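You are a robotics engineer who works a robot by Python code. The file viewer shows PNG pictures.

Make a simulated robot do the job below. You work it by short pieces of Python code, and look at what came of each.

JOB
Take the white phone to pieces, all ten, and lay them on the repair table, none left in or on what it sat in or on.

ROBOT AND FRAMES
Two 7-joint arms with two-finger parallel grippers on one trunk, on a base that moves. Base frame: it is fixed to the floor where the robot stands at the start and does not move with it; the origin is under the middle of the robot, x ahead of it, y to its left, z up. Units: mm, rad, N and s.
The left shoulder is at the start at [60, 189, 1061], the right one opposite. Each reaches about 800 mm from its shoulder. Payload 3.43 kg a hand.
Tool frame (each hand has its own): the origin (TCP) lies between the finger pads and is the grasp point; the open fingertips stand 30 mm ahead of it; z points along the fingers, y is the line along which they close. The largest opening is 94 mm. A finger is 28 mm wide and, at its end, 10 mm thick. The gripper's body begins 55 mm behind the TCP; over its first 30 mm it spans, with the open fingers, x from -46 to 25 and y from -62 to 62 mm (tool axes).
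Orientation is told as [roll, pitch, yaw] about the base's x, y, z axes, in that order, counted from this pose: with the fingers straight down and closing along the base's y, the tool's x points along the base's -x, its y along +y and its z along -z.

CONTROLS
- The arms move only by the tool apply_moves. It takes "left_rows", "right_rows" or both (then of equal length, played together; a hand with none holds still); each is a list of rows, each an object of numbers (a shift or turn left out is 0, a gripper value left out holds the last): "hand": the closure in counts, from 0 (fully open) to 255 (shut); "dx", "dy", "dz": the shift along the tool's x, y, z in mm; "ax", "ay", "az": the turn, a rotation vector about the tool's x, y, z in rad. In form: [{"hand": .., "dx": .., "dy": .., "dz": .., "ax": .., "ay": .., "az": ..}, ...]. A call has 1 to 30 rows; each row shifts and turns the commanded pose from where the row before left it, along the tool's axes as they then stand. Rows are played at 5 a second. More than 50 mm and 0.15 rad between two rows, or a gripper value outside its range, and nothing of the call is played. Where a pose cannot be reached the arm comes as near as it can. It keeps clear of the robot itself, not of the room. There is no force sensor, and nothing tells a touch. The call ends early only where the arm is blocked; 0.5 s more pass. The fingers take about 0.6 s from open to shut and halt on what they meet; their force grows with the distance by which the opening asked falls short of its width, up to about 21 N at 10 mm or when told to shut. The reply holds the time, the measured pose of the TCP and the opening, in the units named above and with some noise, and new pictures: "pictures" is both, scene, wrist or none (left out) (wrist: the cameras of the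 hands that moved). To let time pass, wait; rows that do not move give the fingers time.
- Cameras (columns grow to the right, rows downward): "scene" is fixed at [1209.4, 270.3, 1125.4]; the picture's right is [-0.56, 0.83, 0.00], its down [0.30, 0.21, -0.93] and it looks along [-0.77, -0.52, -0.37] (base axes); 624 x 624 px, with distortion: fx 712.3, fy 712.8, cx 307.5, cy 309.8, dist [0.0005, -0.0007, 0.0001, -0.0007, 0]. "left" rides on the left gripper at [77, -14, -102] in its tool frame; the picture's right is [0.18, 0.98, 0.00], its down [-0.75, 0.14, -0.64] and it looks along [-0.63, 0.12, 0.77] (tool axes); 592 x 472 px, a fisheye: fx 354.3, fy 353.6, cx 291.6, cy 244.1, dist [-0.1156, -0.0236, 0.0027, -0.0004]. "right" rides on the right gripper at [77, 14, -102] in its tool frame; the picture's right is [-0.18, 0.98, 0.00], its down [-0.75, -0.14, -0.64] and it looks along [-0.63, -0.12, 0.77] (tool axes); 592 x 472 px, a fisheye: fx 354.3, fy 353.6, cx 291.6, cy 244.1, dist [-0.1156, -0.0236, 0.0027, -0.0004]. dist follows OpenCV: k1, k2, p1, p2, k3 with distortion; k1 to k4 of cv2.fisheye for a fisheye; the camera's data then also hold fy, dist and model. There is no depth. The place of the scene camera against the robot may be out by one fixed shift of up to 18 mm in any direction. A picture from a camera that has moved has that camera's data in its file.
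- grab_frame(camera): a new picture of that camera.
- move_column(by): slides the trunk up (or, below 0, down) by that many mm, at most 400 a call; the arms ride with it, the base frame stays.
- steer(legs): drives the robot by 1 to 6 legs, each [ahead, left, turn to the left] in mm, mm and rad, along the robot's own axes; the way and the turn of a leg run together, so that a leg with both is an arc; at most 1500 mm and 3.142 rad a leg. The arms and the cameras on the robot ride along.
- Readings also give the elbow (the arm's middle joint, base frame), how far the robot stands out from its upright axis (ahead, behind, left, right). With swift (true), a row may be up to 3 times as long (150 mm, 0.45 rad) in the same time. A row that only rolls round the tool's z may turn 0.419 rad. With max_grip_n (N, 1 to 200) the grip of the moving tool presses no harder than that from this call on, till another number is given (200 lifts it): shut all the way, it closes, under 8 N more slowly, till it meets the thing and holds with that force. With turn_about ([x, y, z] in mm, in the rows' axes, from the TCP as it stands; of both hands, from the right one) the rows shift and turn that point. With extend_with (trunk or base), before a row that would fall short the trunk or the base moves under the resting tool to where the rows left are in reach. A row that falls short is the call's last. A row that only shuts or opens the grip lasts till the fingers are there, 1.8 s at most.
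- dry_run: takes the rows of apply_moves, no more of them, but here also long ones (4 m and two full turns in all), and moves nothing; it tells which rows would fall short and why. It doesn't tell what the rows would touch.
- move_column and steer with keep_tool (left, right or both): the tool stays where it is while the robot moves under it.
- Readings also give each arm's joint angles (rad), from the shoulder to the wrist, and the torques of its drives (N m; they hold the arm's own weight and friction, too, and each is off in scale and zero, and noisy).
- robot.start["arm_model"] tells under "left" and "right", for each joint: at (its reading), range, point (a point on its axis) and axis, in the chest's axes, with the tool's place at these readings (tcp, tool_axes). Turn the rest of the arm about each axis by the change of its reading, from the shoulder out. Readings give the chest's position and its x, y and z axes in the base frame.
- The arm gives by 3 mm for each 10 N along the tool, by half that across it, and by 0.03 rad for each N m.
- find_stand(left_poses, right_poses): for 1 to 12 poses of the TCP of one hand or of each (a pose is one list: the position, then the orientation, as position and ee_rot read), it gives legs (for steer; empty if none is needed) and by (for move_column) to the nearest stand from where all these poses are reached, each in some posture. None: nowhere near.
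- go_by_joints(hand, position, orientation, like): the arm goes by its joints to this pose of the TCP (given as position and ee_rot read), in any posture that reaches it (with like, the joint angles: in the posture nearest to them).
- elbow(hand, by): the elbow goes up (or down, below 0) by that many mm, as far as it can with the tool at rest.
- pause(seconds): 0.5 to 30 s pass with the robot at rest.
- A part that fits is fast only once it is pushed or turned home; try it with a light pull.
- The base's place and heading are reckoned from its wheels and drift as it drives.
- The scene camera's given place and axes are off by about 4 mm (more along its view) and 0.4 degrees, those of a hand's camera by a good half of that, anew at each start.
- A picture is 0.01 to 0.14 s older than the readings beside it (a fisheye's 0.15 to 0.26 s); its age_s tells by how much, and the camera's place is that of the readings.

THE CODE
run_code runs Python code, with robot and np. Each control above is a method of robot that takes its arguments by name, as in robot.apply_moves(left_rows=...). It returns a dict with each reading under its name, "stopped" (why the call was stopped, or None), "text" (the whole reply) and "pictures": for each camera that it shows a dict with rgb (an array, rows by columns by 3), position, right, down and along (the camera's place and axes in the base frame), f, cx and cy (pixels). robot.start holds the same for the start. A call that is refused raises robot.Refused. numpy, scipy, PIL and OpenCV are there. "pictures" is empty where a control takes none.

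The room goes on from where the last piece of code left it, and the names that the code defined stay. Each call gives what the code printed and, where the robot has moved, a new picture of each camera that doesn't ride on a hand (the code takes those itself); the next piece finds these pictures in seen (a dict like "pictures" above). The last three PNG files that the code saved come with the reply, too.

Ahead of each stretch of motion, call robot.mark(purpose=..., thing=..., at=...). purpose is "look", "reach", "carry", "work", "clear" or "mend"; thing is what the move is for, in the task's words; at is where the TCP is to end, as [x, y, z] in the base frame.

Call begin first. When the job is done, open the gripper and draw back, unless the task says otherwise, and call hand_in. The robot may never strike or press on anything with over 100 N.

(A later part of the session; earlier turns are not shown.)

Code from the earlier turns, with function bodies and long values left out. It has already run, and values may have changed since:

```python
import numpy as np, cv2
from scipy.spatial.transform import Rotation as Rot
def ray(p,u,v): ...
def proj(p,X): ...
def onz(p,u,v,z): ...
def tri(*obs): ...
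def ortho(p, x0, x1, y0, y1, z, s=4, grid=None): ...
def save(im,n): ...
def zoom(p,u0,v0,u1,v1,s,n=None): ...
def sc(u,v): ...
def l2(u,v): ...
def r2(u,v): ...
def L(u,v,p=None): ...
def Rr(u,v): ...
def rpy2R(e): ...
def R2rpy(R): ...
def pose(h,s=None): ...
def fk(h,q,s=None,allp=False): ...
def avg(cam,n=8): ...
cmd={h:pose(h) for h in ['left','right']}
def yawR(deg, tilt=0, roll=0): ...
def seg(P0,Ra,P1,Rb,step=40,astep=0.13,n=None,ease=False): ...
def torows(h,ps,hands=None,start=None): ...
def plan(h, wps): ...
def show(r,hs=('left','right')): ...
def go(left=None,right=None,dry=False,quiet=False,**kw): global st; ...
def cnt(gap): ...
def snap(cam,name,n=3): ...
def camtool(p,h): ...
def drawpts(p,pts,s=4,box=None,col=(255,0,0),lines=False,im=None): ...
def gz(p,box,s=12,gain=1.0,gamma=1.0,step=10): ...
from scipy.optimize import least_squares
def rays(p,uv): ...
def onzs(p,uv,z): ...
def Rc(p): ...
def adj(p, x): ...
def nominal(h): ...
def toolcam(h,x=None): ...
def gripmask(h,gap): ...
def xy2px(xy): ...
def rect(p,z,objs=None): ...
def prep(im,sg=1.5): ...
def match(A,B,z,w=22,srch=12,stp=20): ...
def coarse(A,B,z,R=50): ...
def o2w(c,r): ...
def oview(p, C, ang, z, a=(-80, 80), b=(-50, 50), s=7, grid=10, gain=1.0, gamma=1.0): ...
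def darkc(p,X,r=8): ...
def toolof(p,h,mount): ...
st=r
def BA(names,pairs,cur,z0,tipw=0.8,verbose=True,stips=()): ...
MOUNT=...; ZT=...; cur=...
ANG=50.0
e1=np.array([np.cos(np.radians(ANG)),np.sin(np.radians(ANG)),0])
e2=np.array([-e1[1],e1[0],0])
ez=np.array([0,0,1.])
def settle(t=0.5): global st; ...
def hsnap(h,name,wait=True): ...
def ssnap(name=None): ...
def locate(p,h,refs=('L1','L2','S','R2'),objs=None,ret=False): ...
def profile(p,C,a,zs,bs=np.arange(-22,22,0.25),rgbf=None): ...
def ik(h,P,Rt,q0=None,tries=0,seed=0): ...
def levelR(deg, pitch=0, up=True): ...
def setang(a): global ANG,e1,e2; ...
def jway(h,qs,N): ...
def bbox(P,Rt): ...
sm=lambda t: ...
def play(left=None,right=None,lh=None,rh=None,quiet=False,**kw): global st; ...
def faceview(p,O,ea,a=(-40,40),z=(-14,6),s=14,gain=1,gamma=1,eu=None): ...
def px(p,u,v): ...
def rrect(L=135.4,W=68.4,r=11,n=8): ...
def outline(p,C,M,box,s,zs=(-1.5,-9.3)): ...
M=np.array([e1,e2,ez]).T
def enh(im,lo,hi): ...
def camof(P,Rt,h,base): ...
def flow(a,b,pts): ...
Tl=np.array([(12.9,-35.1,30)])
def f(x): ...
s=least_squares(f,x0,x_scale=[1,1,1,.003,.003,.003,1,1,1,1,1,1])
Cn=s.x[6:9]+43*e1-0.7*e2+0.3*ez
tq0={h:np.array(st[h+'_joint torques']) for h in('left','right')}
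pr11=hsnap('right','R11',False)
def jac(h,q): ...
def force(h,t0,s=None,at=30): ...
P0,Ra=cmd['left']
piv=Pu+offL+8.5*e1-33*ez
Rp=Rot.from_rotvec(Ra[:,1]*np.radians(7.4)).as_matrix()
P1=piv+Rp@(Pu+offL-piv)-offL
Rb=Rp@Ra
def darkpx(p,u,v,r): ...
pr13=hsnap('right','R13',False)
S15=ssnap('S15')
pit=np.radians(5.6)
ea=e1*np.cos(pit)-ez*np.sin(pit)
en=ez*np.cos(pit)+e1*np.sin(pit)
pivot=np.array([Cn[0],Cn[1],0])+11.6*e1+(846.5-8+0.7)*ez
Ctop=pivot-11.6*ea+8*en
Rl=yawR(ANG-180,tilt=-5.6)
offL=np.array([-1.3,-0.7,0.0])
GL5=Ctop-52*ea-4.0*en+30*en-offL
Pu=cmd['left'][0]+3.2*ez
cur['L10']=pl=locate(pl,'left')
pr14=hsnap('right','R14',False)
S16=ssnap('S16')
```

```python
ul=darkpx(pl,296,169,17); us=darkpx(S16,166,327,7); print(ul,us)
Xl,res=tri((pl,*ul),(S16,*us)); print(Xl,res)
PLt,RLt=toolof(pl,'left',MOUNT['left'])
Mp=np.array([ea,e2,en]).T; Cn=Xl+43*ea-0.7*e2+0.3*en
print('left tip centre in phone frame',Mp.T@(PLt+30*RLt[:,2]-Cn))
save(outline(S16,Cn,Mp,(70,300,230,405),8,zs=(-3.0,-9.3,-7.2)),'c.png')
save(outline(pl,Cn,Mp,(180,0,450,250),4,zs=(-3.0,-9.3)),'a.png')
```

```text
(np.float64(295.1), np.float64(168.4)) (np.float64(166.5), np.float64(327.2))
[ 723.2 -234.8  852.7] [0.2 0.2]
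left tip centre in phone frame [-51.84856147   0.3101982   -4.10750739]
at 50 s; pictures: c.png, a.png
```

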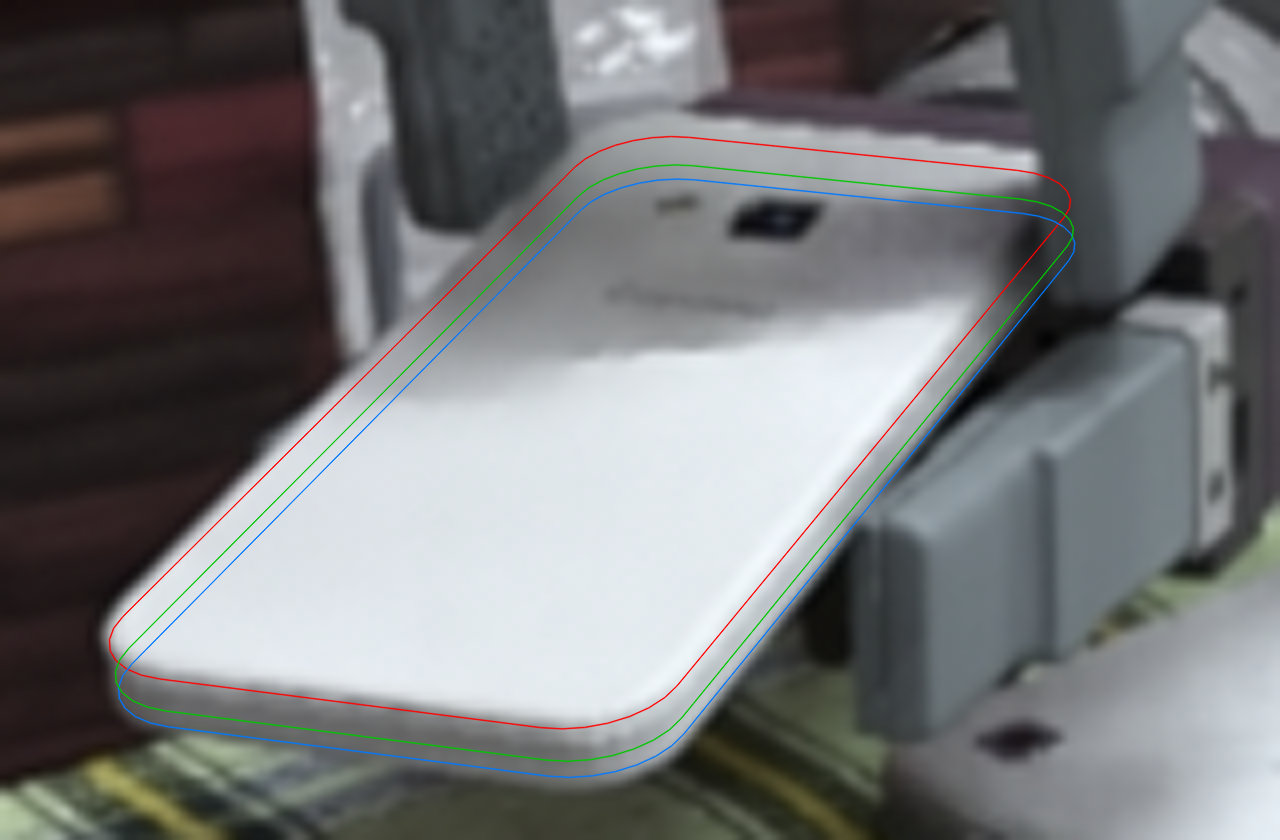

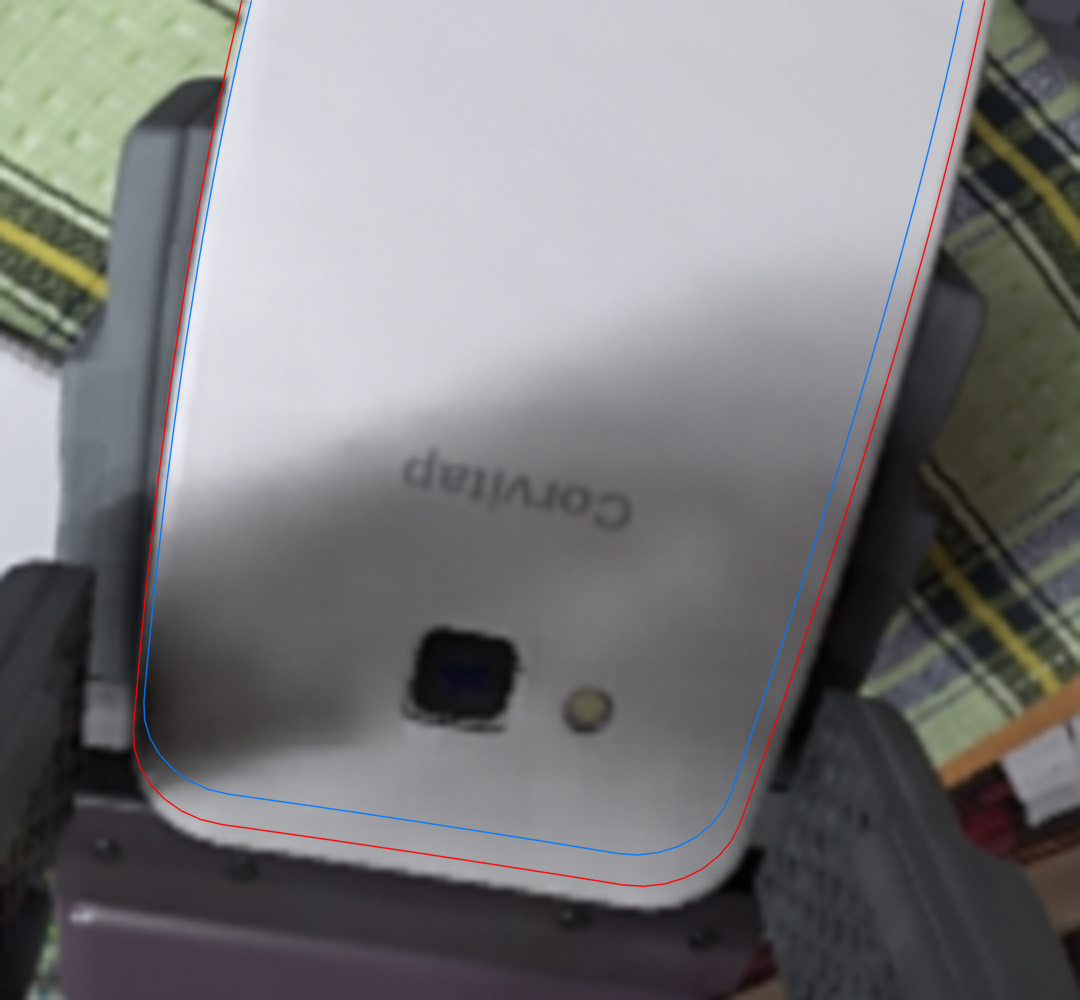

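```python
GL6=cmd['left'][0]-1.4*en-0.8*e2
go(left=[dict(P=GL6,n=1),dict(hand=255,n=1)],max_grip_n=21)
assert 67<st['left_finger_gap']<70
tipc_cmd=cmd['left'][0]+30*cmd['left'][1][:,2]
Rv=yawR(ANG-180,tilt=0.3); GL7=tipc_cmd-30*Rv[:,2]
offL=np.array([-1.2,0.2,0.2])
Cp=tipc_cmd+offL+51.8*e1+5.5*ez; print('phone top centre',Cp)
Rr_=levelR(ANG); offR=np.array([0.0,0.2,-2.8])
Tc=Cp-41.8*e1-7.0*ez
PR7=Tc-14*Rr_[:,0]-30*Rr_[:,2]-offR; print(PR7,cmd['right'][0])
robot.mark(purpose='reach',thing='rim of the white phone',at=PR7.tolist())
go(right=[dict(hand=cnt(78),n=1),dict(n=1),dict(P=PR7-5*ez,R=Rr_,n=5,ease=True),dict(P=PR7-1.0*ez,n=2)],
   left=[dict(n=2),dict(P=GL7,R=Rv,n=4,ease=True)])
settle(); show(st)
pl=hsnap('left','L11',False); cur['L11']=pl=locate(pl,'left')
pr15=hsnap('right','R15',False); S17=ssnap('S17')
save(gz(S17,(70,300,270,405),6,1.0,1.0),'c.png'); zoom(pr15,100,40,480,280,3.5,'b.png'); save(gz(S17,(185,320,235,380),14,1.3,0.7,5),'a.png')
```

```text
t 50.7 stopped None {"left joints allow a turn about the tool's z of": [1.92, -4.014]}
left [ 718.  -238.6  879. ] [-0.001, -0.098, -2.828] gap 68.5 err [-0.2 -0.2  1.1] [ 0.001 -0.     0.001] q [-0.398, 0.567, 0.382, 1.452, 0.129, 0.689, -1.089] tq [-0.1, -13.52, -9.17, -3.06, 0.07, 0.24, 0.11]
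phone top centre [ 763.49519669 -223.11926939  853.69386366]
[ 695.20933882 -245.50668959  835.49386366] [ 746.90725534 -229.86743051  825.53908065]
t 53.1 stopped None {"left joints allow a turn about the tool's z of": [1.92, -3.84], "right joints allow a turn about the tool's z of": [5.76, -0.524]}
left [ 714.9 -238.1  877.4] [0.007, 0.0, -2.827] gap 68.5 err [-0.4  1.3 -0.6] [-0.007 -0.005 -0.   ] q [-0.443, 0.611, 0.354, 1.407, -0.007, 0.764, -0.939] tq [0.14, -14.49, -10.18, -3.75, -0.03, 0.06, 0.05]
right [ 696.8 -245.7  831.7] [-1.622, 1.567, 1.834] gap 78.3 err [ 1.6 -0.2 -2.8] [0.    0.    0.004] q [0.082, 1.141, 0.747, 0.705, -1.798, -1.707, -2.608] tq [0.09, -10.08, -7.03, -3.65, 0.69, -1.52, 0.06]
t 53.6 stopped None {}
left [ 714.9 -238.1  877.4] [0.007, 0.0, -2.827] gap 68.5 err [-0.4  1.3 -0.6] [-0.007 -0.005 -0.   ] q [-0.443, 0.611, 0.354, 1.407, -0.007, 0.764, -0.939] tq [0.25, -14.38, -10.17, -3.91, -0.06, 0.04, 0.08]
right [ 696.8 -245.7  831.6] [-1.729, 1.567, 1.729] gap 78.3 err [ 1.6 -0.2 -2.9] [0.002 0.001 0.004] q [0.082, 1.141, 0.747, 0.705, -1.798, -1.707, -2.608] tq [-0.01, -10.33, -6.88, -3.37, 0.69, -1.45, 0.04]
located 132 res 0.15 corr [-0.8 -0.9 -0.2] TCP [ 714.21 -237.88  878.11] -cmd [-1.07  1.49  0.11] [-0.0103  0.0051  0.0016]
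at 54 s; pictures: scene, c.png, b.png, a.png
```

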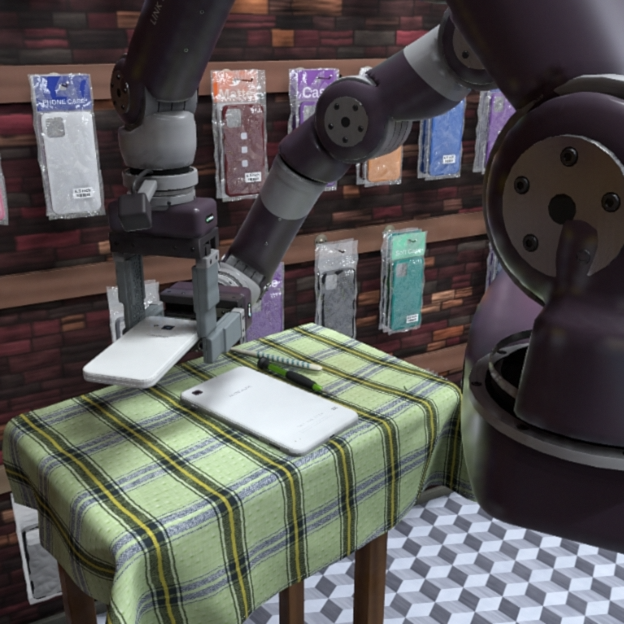

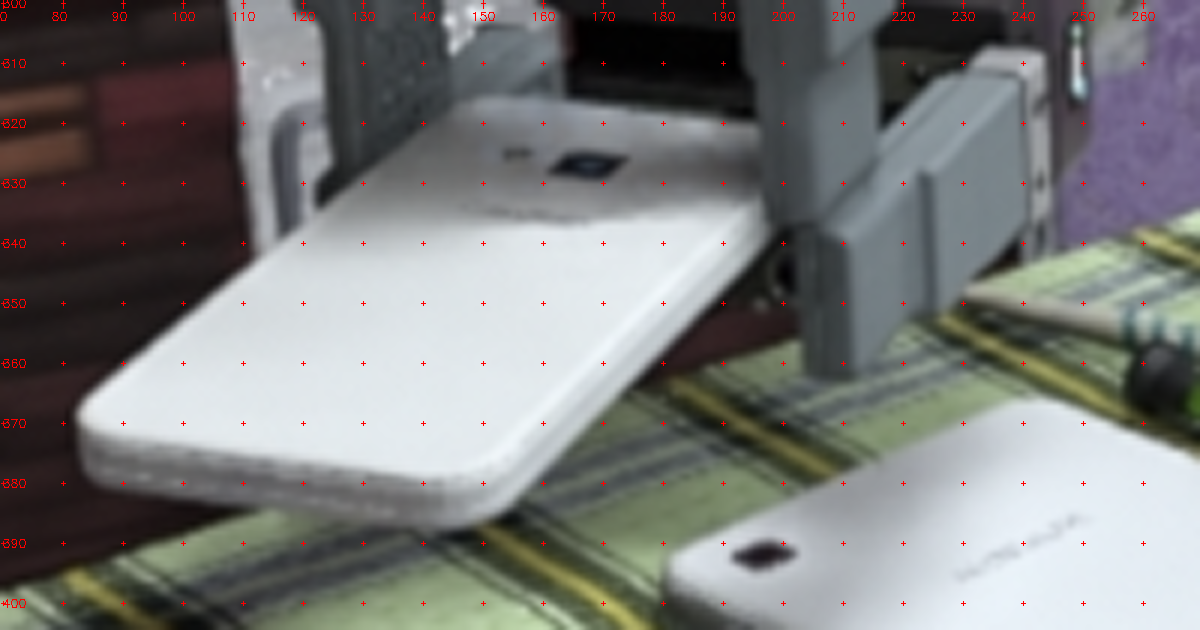

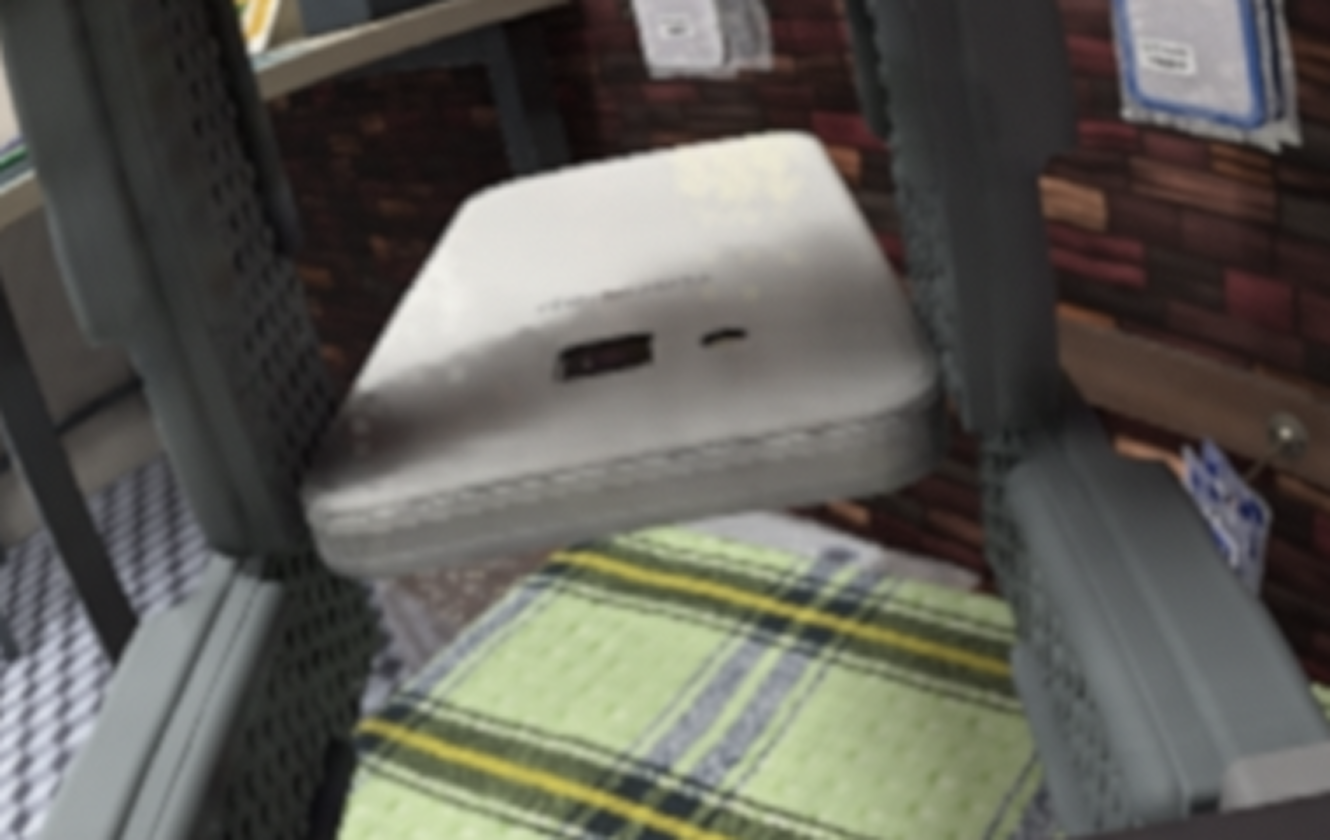

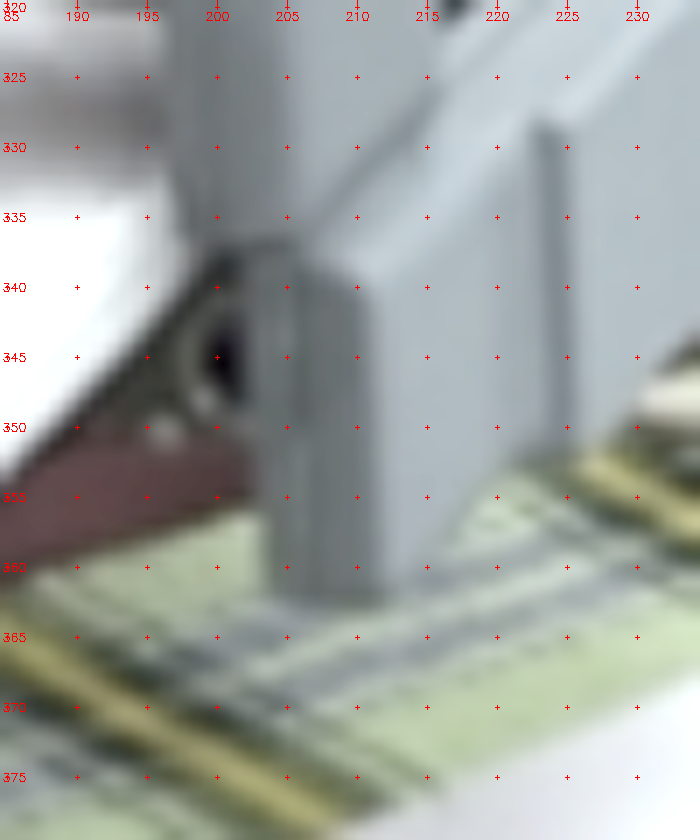

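```python
ul=darkpx(pl,296,169,17); us=darkpx(S17,167,327,7); ur=darkpx(pr15,272,141,17); print(ul,us,ur)
PLt,RLt=toolof(pl,'left',MOUNT['left']); PRt,RRt=toolof(pr15,'right',MOUNT['right'])
Tn=np.array([(12.9,-39.95,30),(-12.9,-39.95,30)])
def f(x):
    P=PRt+x[:3]; Rt=Rot.from_rotvec(x[3:6]).as_matrix()@RRt; c=camof(P,Rt,'right',pr15)
    PL=PLt+x[9:12]; cl=camof(PL,RLt,'left',pl); X=x[6:9]
    return np.r_[(proj(c,X)-ur)/0.7,(proj(cl,X)-ul)/0.6,(proj(S17,X)-us)/0.3,(proj(S17,Tn@Rt.T+P)-[(202,338.3),(203.5,362.2)]).ravel()/0.4,
                 (proj(S17,Tl@RLt.T+PL)[0,1]-336.9)/0.4,x[:3]/1.5,x[3:6]/0.003,x[9:12]/0.4]
x0=np.zeros(12); x0[6:9]=[721,-236,853]
s=least_squares(f,x0,x_scale=[1,1,1,.003,.003,.003,1,1,1,1,1,1]); print(s.x.round(3),s.fun.round(1))
P4=PRt+s.x[:3]; R4=Rot.from_rotvec(s.x[3:6]).as_matrix()@RRt; prx=camof(P4,R4,'right',pr15)
Cn=s.x[6:9]+43*e1-0.7*e2+0.3*ez
print('phone',Cn,'tip top corner in phone frame',M.T@(P4+R4@[14,0,30]-Cn),'pad start',M.T@(P4+R4@[14,0,10]-Cn),'left tips',M.T@(PLt+s.x[9:12]+RLt@[0,0,30]-Cn))
print(R4.round(4),P4-cmd['right'][0])
save(outline(prx,Cn,M,(150,60,420,230),5,zs=(-3.0,-9.3,-7.2)),'b.png')
save(outline(S17,Cn,M,(70,300,230,405),8,zs=(-3.0,-9.3,-7.2)),'c.png')
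```

```text
(np.float64(292.7), np.float64(168.3)) (np.float64(167.5), np.float64(327.2)) (np.float64(272.5), np.float64(141.5))
[ 5.84000e-01  2.36800e+00 -1.09600e+00 -0.00000e+00 -0.00000e+00
  0.00000e+00  7.22503e+02 -2.34027e+02  8.52628e+02 -3.90000e-02
  3.20000e-02 -2.24000e-01] [-0.2 -0.1 -0.1  0.3 -0.3  0.4  0.1  0.5 -0.1 -0.9 -0.8  0.4  1.6 -0.7
 -0.1 -0.   0.  -0.1  0.1 -0.6]
phone [ 763.61481504 -221.40513516  852.92811763] tip top corner in phone frame [-41.50592854  -1.44791312  -6.96245971] pad start [-61.50591923  -1.46712164  -6.96425949] left tips [-52.1877547   -0.60882827  -5.04360607]
[[ 8.000e-04  3.099e-01  9.508e-01]
 [-2.900e-03 -9.508e-01  3.099e-01]
 [ 1.000e+00 -3.000e-03  1.000e-04]] [ 0.84388749  0.64069045 -2.53084297]
at 54 s; pictures: b.png, c.png
```

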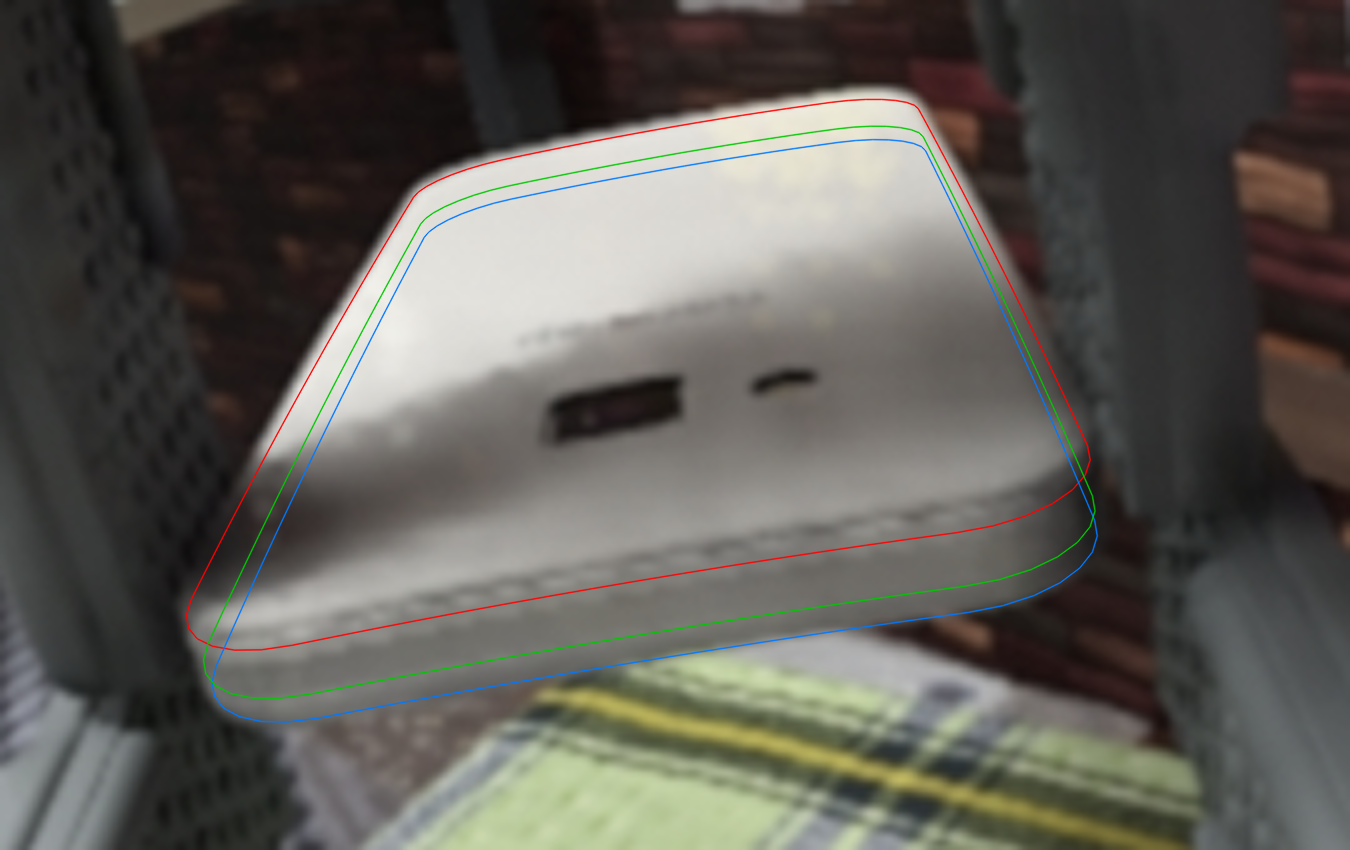

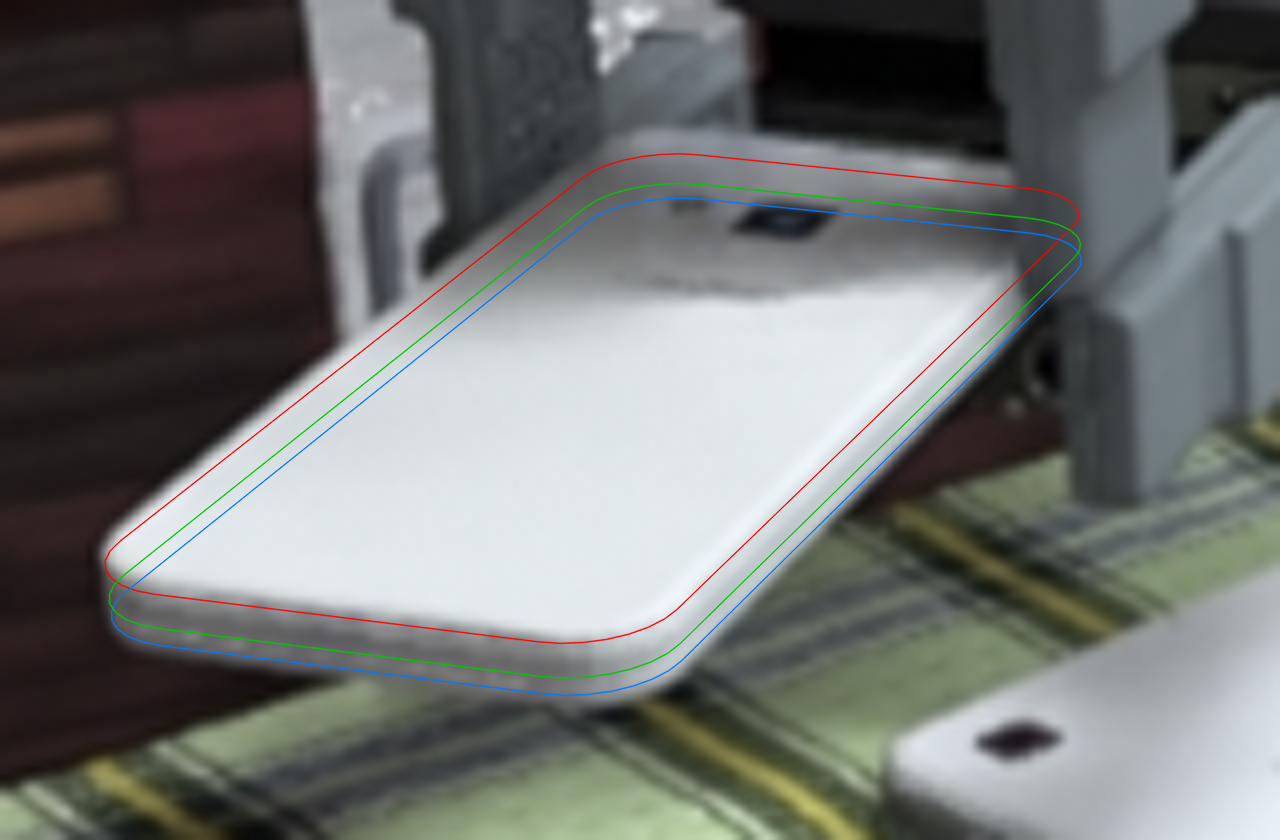

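```python
tqf={h:np.array(st[h+'_joint torques']) for h in('left','right')}
go(right=[dict(P=cmd['right'][0]+1.0*e2-0.6*e1,n=1),dict(hand=255,n=1)],max_grip_n=21)
settle(); tq0={h:np.array(st[h+'_joint torques']) for h in('left','right')}
print(force('left',tqf['left']),force('right',tqf['right']))
pr16=hsnap('right','R16',False); S18=ssnap('S18'); print(darkpx(pr16,272,141,17),ur, flow(S17,S18,[(84,368),(145,380)]))
if 67.3<st['right_finger_gap']<69.6:
    robot.mark(purpose='work',thing='back cover of the white phone',at=(cmd['left'][0]+10*ez).tolist())
    prev=0
    for d in (4,2.5,2):
        go(left=[dict(P=cmd['left'][0]+d*ez,n=3)],quiet=True)
        fl,fr=force('left',tq0['left']),force('right',tq0['right'])
        print(st['left_position'],st['right_position'],st['left_finger_gap'],st['right_finger_gap'],fl,fr)
        if fl[2]<prev-1: break
        prev=fl[2]
pr17=hsnap('right','R17'); S19=ssnap('S19'); print(force('left',tq0['left']),force('right',tq0['right']))
print(darkpx(pr17,272,141,17),flow(S17,S19,[(84,368),(145,380)]))
save(gz(S19,(70,300,270,405),6,1.0,1.0),'c.png'); zoom(pr17,100,40,480,280,3.5,'b.png');
```

```text
t 54.7 stopped None {"right joints allow a turn about the tool's z of": [5.76, -0.524]}
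right [ 696.  -244.1  833. ] [-1.862, 1.563, 1.59] gap 68.4 err [ 1.7  0.6 -1.5] [-0.004  0.002  0.007] q [0.086, 1.133, 0.752, 0.712, -1.799, -1.707, -2.609] tq [-0.05, -10.2, -6.69, -3.19, 0.55, -1.61, 0.05]
[-0.1 -0.8  0.4] [-0.2  1.   0.2]
(np.float64(274.9), np.float64(142.5)) (np.float64(272.5), np.float64(141.5)) [[ 84.324554 368.1662  ]
 [145.10883  380.03513 ]]
[714.4, -240.5, 881.2] [696.0, -245.8, 835.8] 68.5 68.4 [2.3 0.  7.7] [-0.2 -0.8 -6.5]
[713.8, -238.0, 883.0] [695.5, -245.2, 836.6] 68.5 68.4 [ 0.2  1.9 10.7] [  0.5  -2.4 -10.5]
[715.1, -240.0, 882.9] [697.2, -246.1, 838.1] 68.6 68.4 [ 1.6  0.6 13.6] [  0.3  -2.5 -13.9]
[ 1.5  0.3 12.9] [  0.4  -2.2 -13.9]
(np.float64(275.4), np.float64(141.0)) [[ 82.51886 363.5394 ]
 [146.59904 375.99774]]
at 58 s; pictures: scene, c.png, b.png
```

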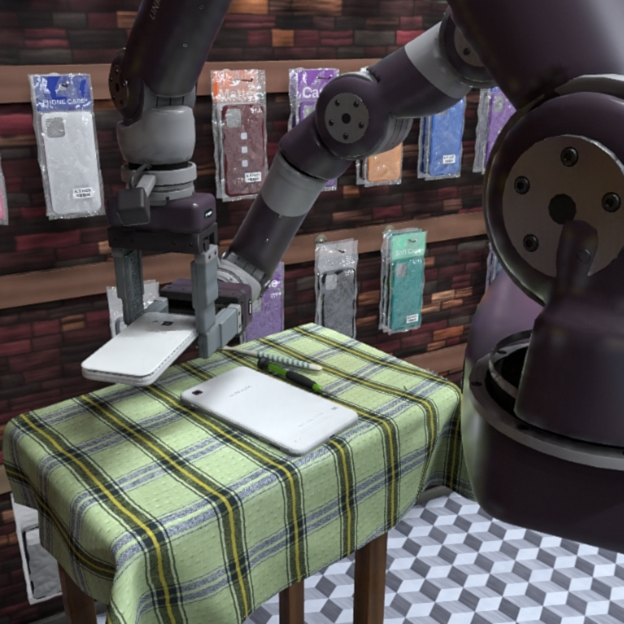

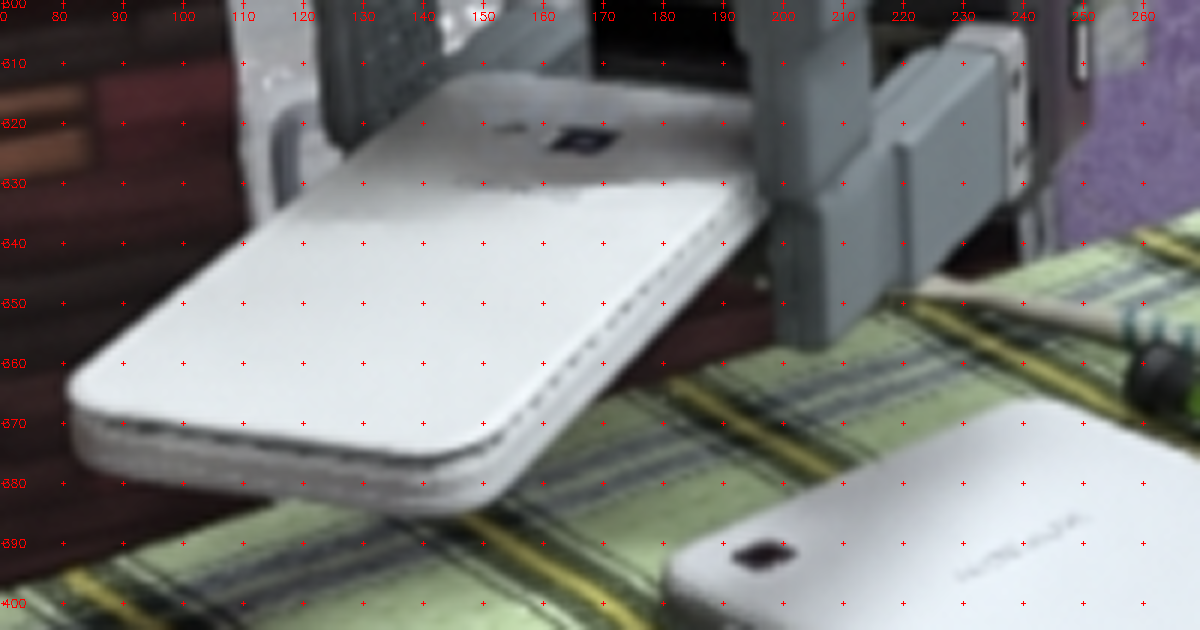

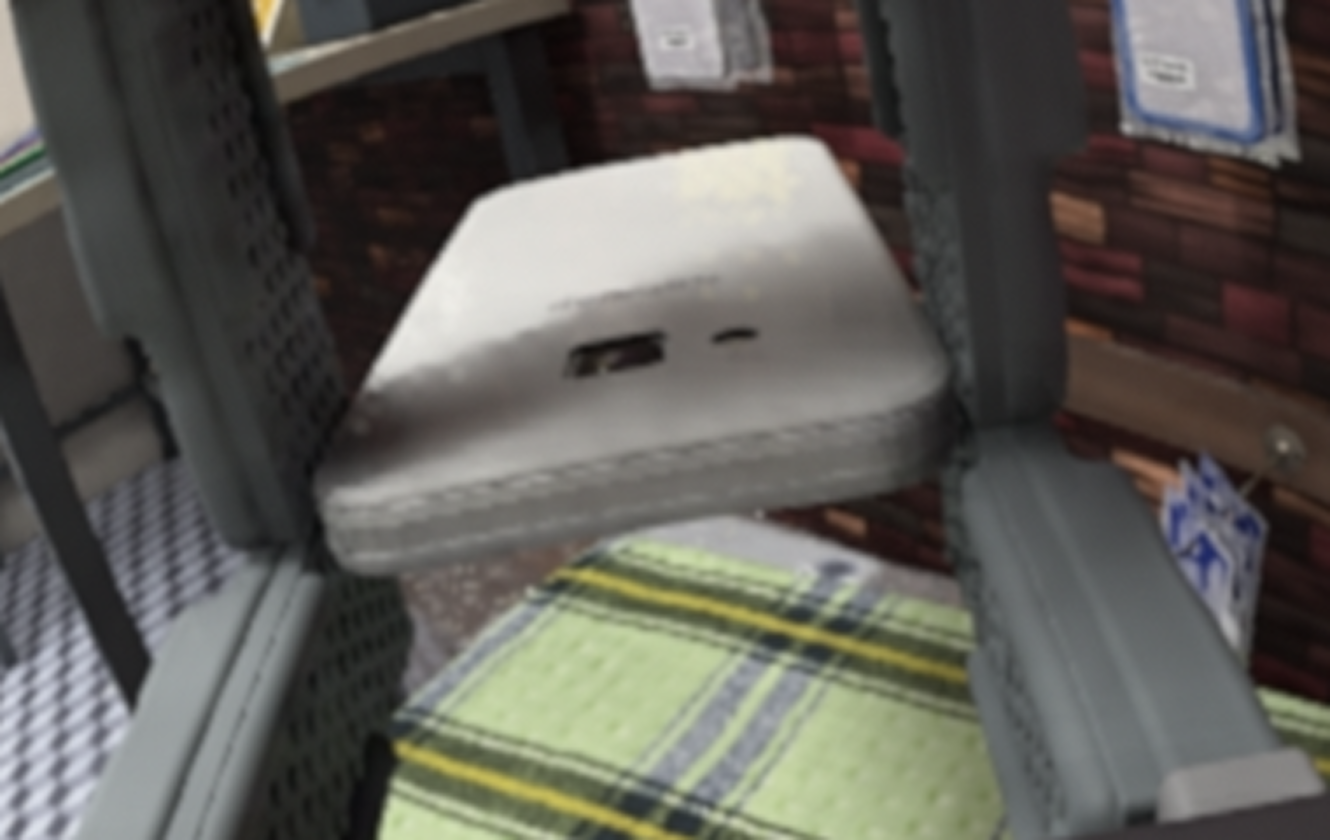

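```python
robot.mark(purpose='work',thing='back cover of the white phone',at=(cmd['left'][0]+6*ez).tolist())
go(left=[dict(P=cmd['left'][0]-5.5*ez,n=2)],quiet=True); print(force('left',tq0['left']),force('right',tq0['right']))
go(left=[dict(P=cmd['left'][0]+1*ez,n=2),dict(P=cmd['left'][0]+9*ez,n=6)],max_grip_n=4)
settle(); print(force('left',tq0['left']),force('right',tq0['right']),st['left_finger_gap'],st['right_finger_gap'])
pr18=hsnap('right','R18',False); S20=ssnap('S20')
save(gz(S20,(70,300,270,405),6,1.0,1.0),'c.png'); zoom(pr18,100,40,480,280,3.5,'b.png');
```

```text
[-0.6 -0.8  3. ] [ 0.3 -0.4 -4.2]
t 61.2 stopped None {"left joints allow a turn about the tool's z of": [1.92, -3.84]}
left [ 712.9 -240.2  891.7] [0.0, 0.002, -2.827] gap 51.5 err [-2.4 -0.8  1.7] [ 0.    -0.003 -0.   ] q [-0.443, 0.595, 0.34, 1.403, -0.003, 0.801, -0.944] tq [0.29, -14.24, -9.43, -3.47, -0.01, -0.05, 0.09]
[ 0.3  0.5 -1.3] [ 0.3 -0.5  1.8] 36.4 68.4
at 64 s; pictures: scene, c.png, b.png
```

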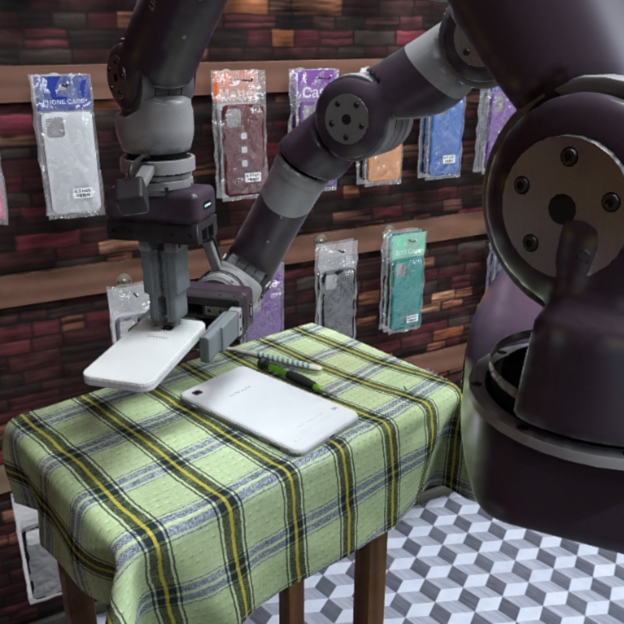

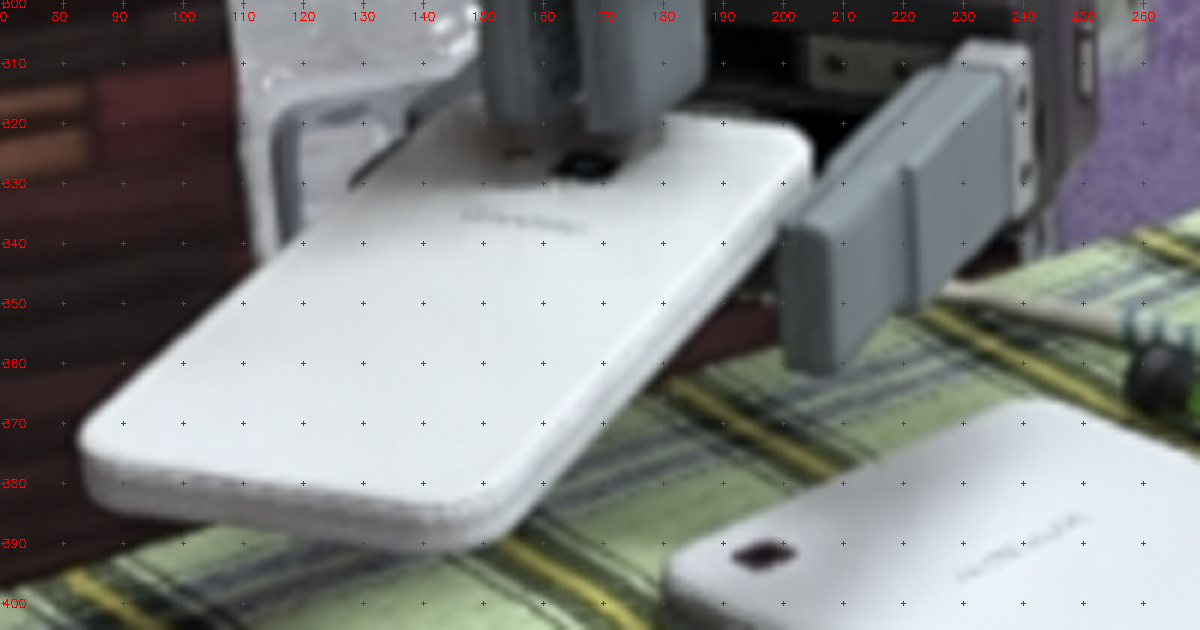

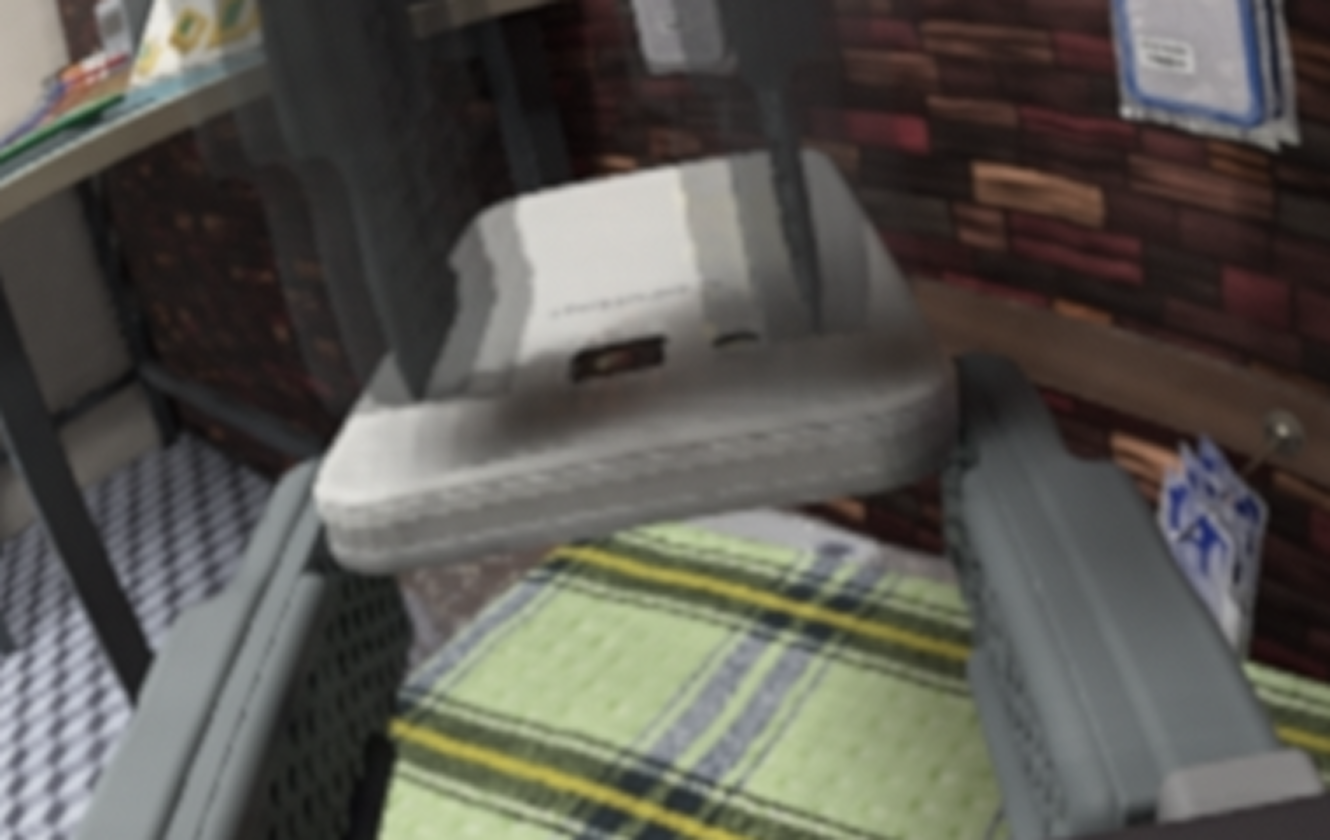

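```python
settle(); show(st)
pl=hsnap('left','L12',False); cur['L12']=pl=locate(pl,'left')
pr19=hsnap('right','R19',False); S21=ssnap('S21')
# height of the printed logo above the table, from the first views
C1=np.array([755.0,-261.7,0]); d1=np.array([np.cos(np.radians(50)),np.sin(np.radians(50)),0])
def hp(im): 
    g=im.astype(np.float32).mean(2); g=cv2.GaussianBlur(g,(0,0),5)-cv2.GaussianBlur(g,(0,0),20); return g/g.std()
for z in np.arange(736.5,740.6,0.5):
    v=[hp(oview(cur[n],C1,50,z,a=(-30,-12),b=(-16,16),s=8,grid=0)) for n in('L1','L3c','S','L2')]
    print(round(z-ZT,2),[round(float((v[1]*v[i]).mean()),3) for i in(0,2,3)])
zoom(pl,0,0,592,472,2,'a.png'); zoom(pr19,100,40,480,280,3.5,'b.png')
save(np.vstack([enh(zoom(pr14,115,205,235,280,10),70,230),enh(zoom(pr14,305,160,425,235,10),50,210)]),'c.png')
```

```text
t 64.6 stopped None {}
left [ 713.  -240.3  891.7] [-0.003, 0.007, -2.827] gap 0.0 err [-2.3 -0.9  1.7] [ 0.003  0.002 -0.   ] q [-0.443, 0.6, 0.339, 1.398, -0.005, 0.81, -0.941] tq [0.36, -13.87, -10.01, -3.66, 0.01, 0.0, 0.08]
right [ 695.6 -244.3  833.4] [0.259, 1.564, -2.57] gap 68.4 err [ 1.3  0.4 -1.1] [-0.002 -0.007 -0.002] q [0.086, 1.127, 0.756, 0.714, -1.803, -1.702, -2.616] tq [-0.07, -10.69, -7.1, -3.48, 0.95, -1.94, 0.03]
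located 188 res 0.09 corr [-1.6 -0.4 -0.3] TCP [ 713.64 -238.76  890.89] -cmd [-1.64  0.61  0.9 ] [-0.0008  0.0025  0.001 ]
6.76 [0.67, -0.141, 0.806]
7.26 [0.714, 0.024, 0.811]
7.76 [0.751, 0.21, 0.815]
8.26 [0.778, 0.416, 0.819]
8.76 [0.795, 0.608, 0.823]
9.26 [0.801, 0.747, 0.826]
9.76 [0.795, 0.802, 0.828]
10.26 [0.779, 0.76, 0.829]
10.76 [0.751, 0.626, 0.829]
at 65 s; pictures: scene, a.png, b.png, c.png
```

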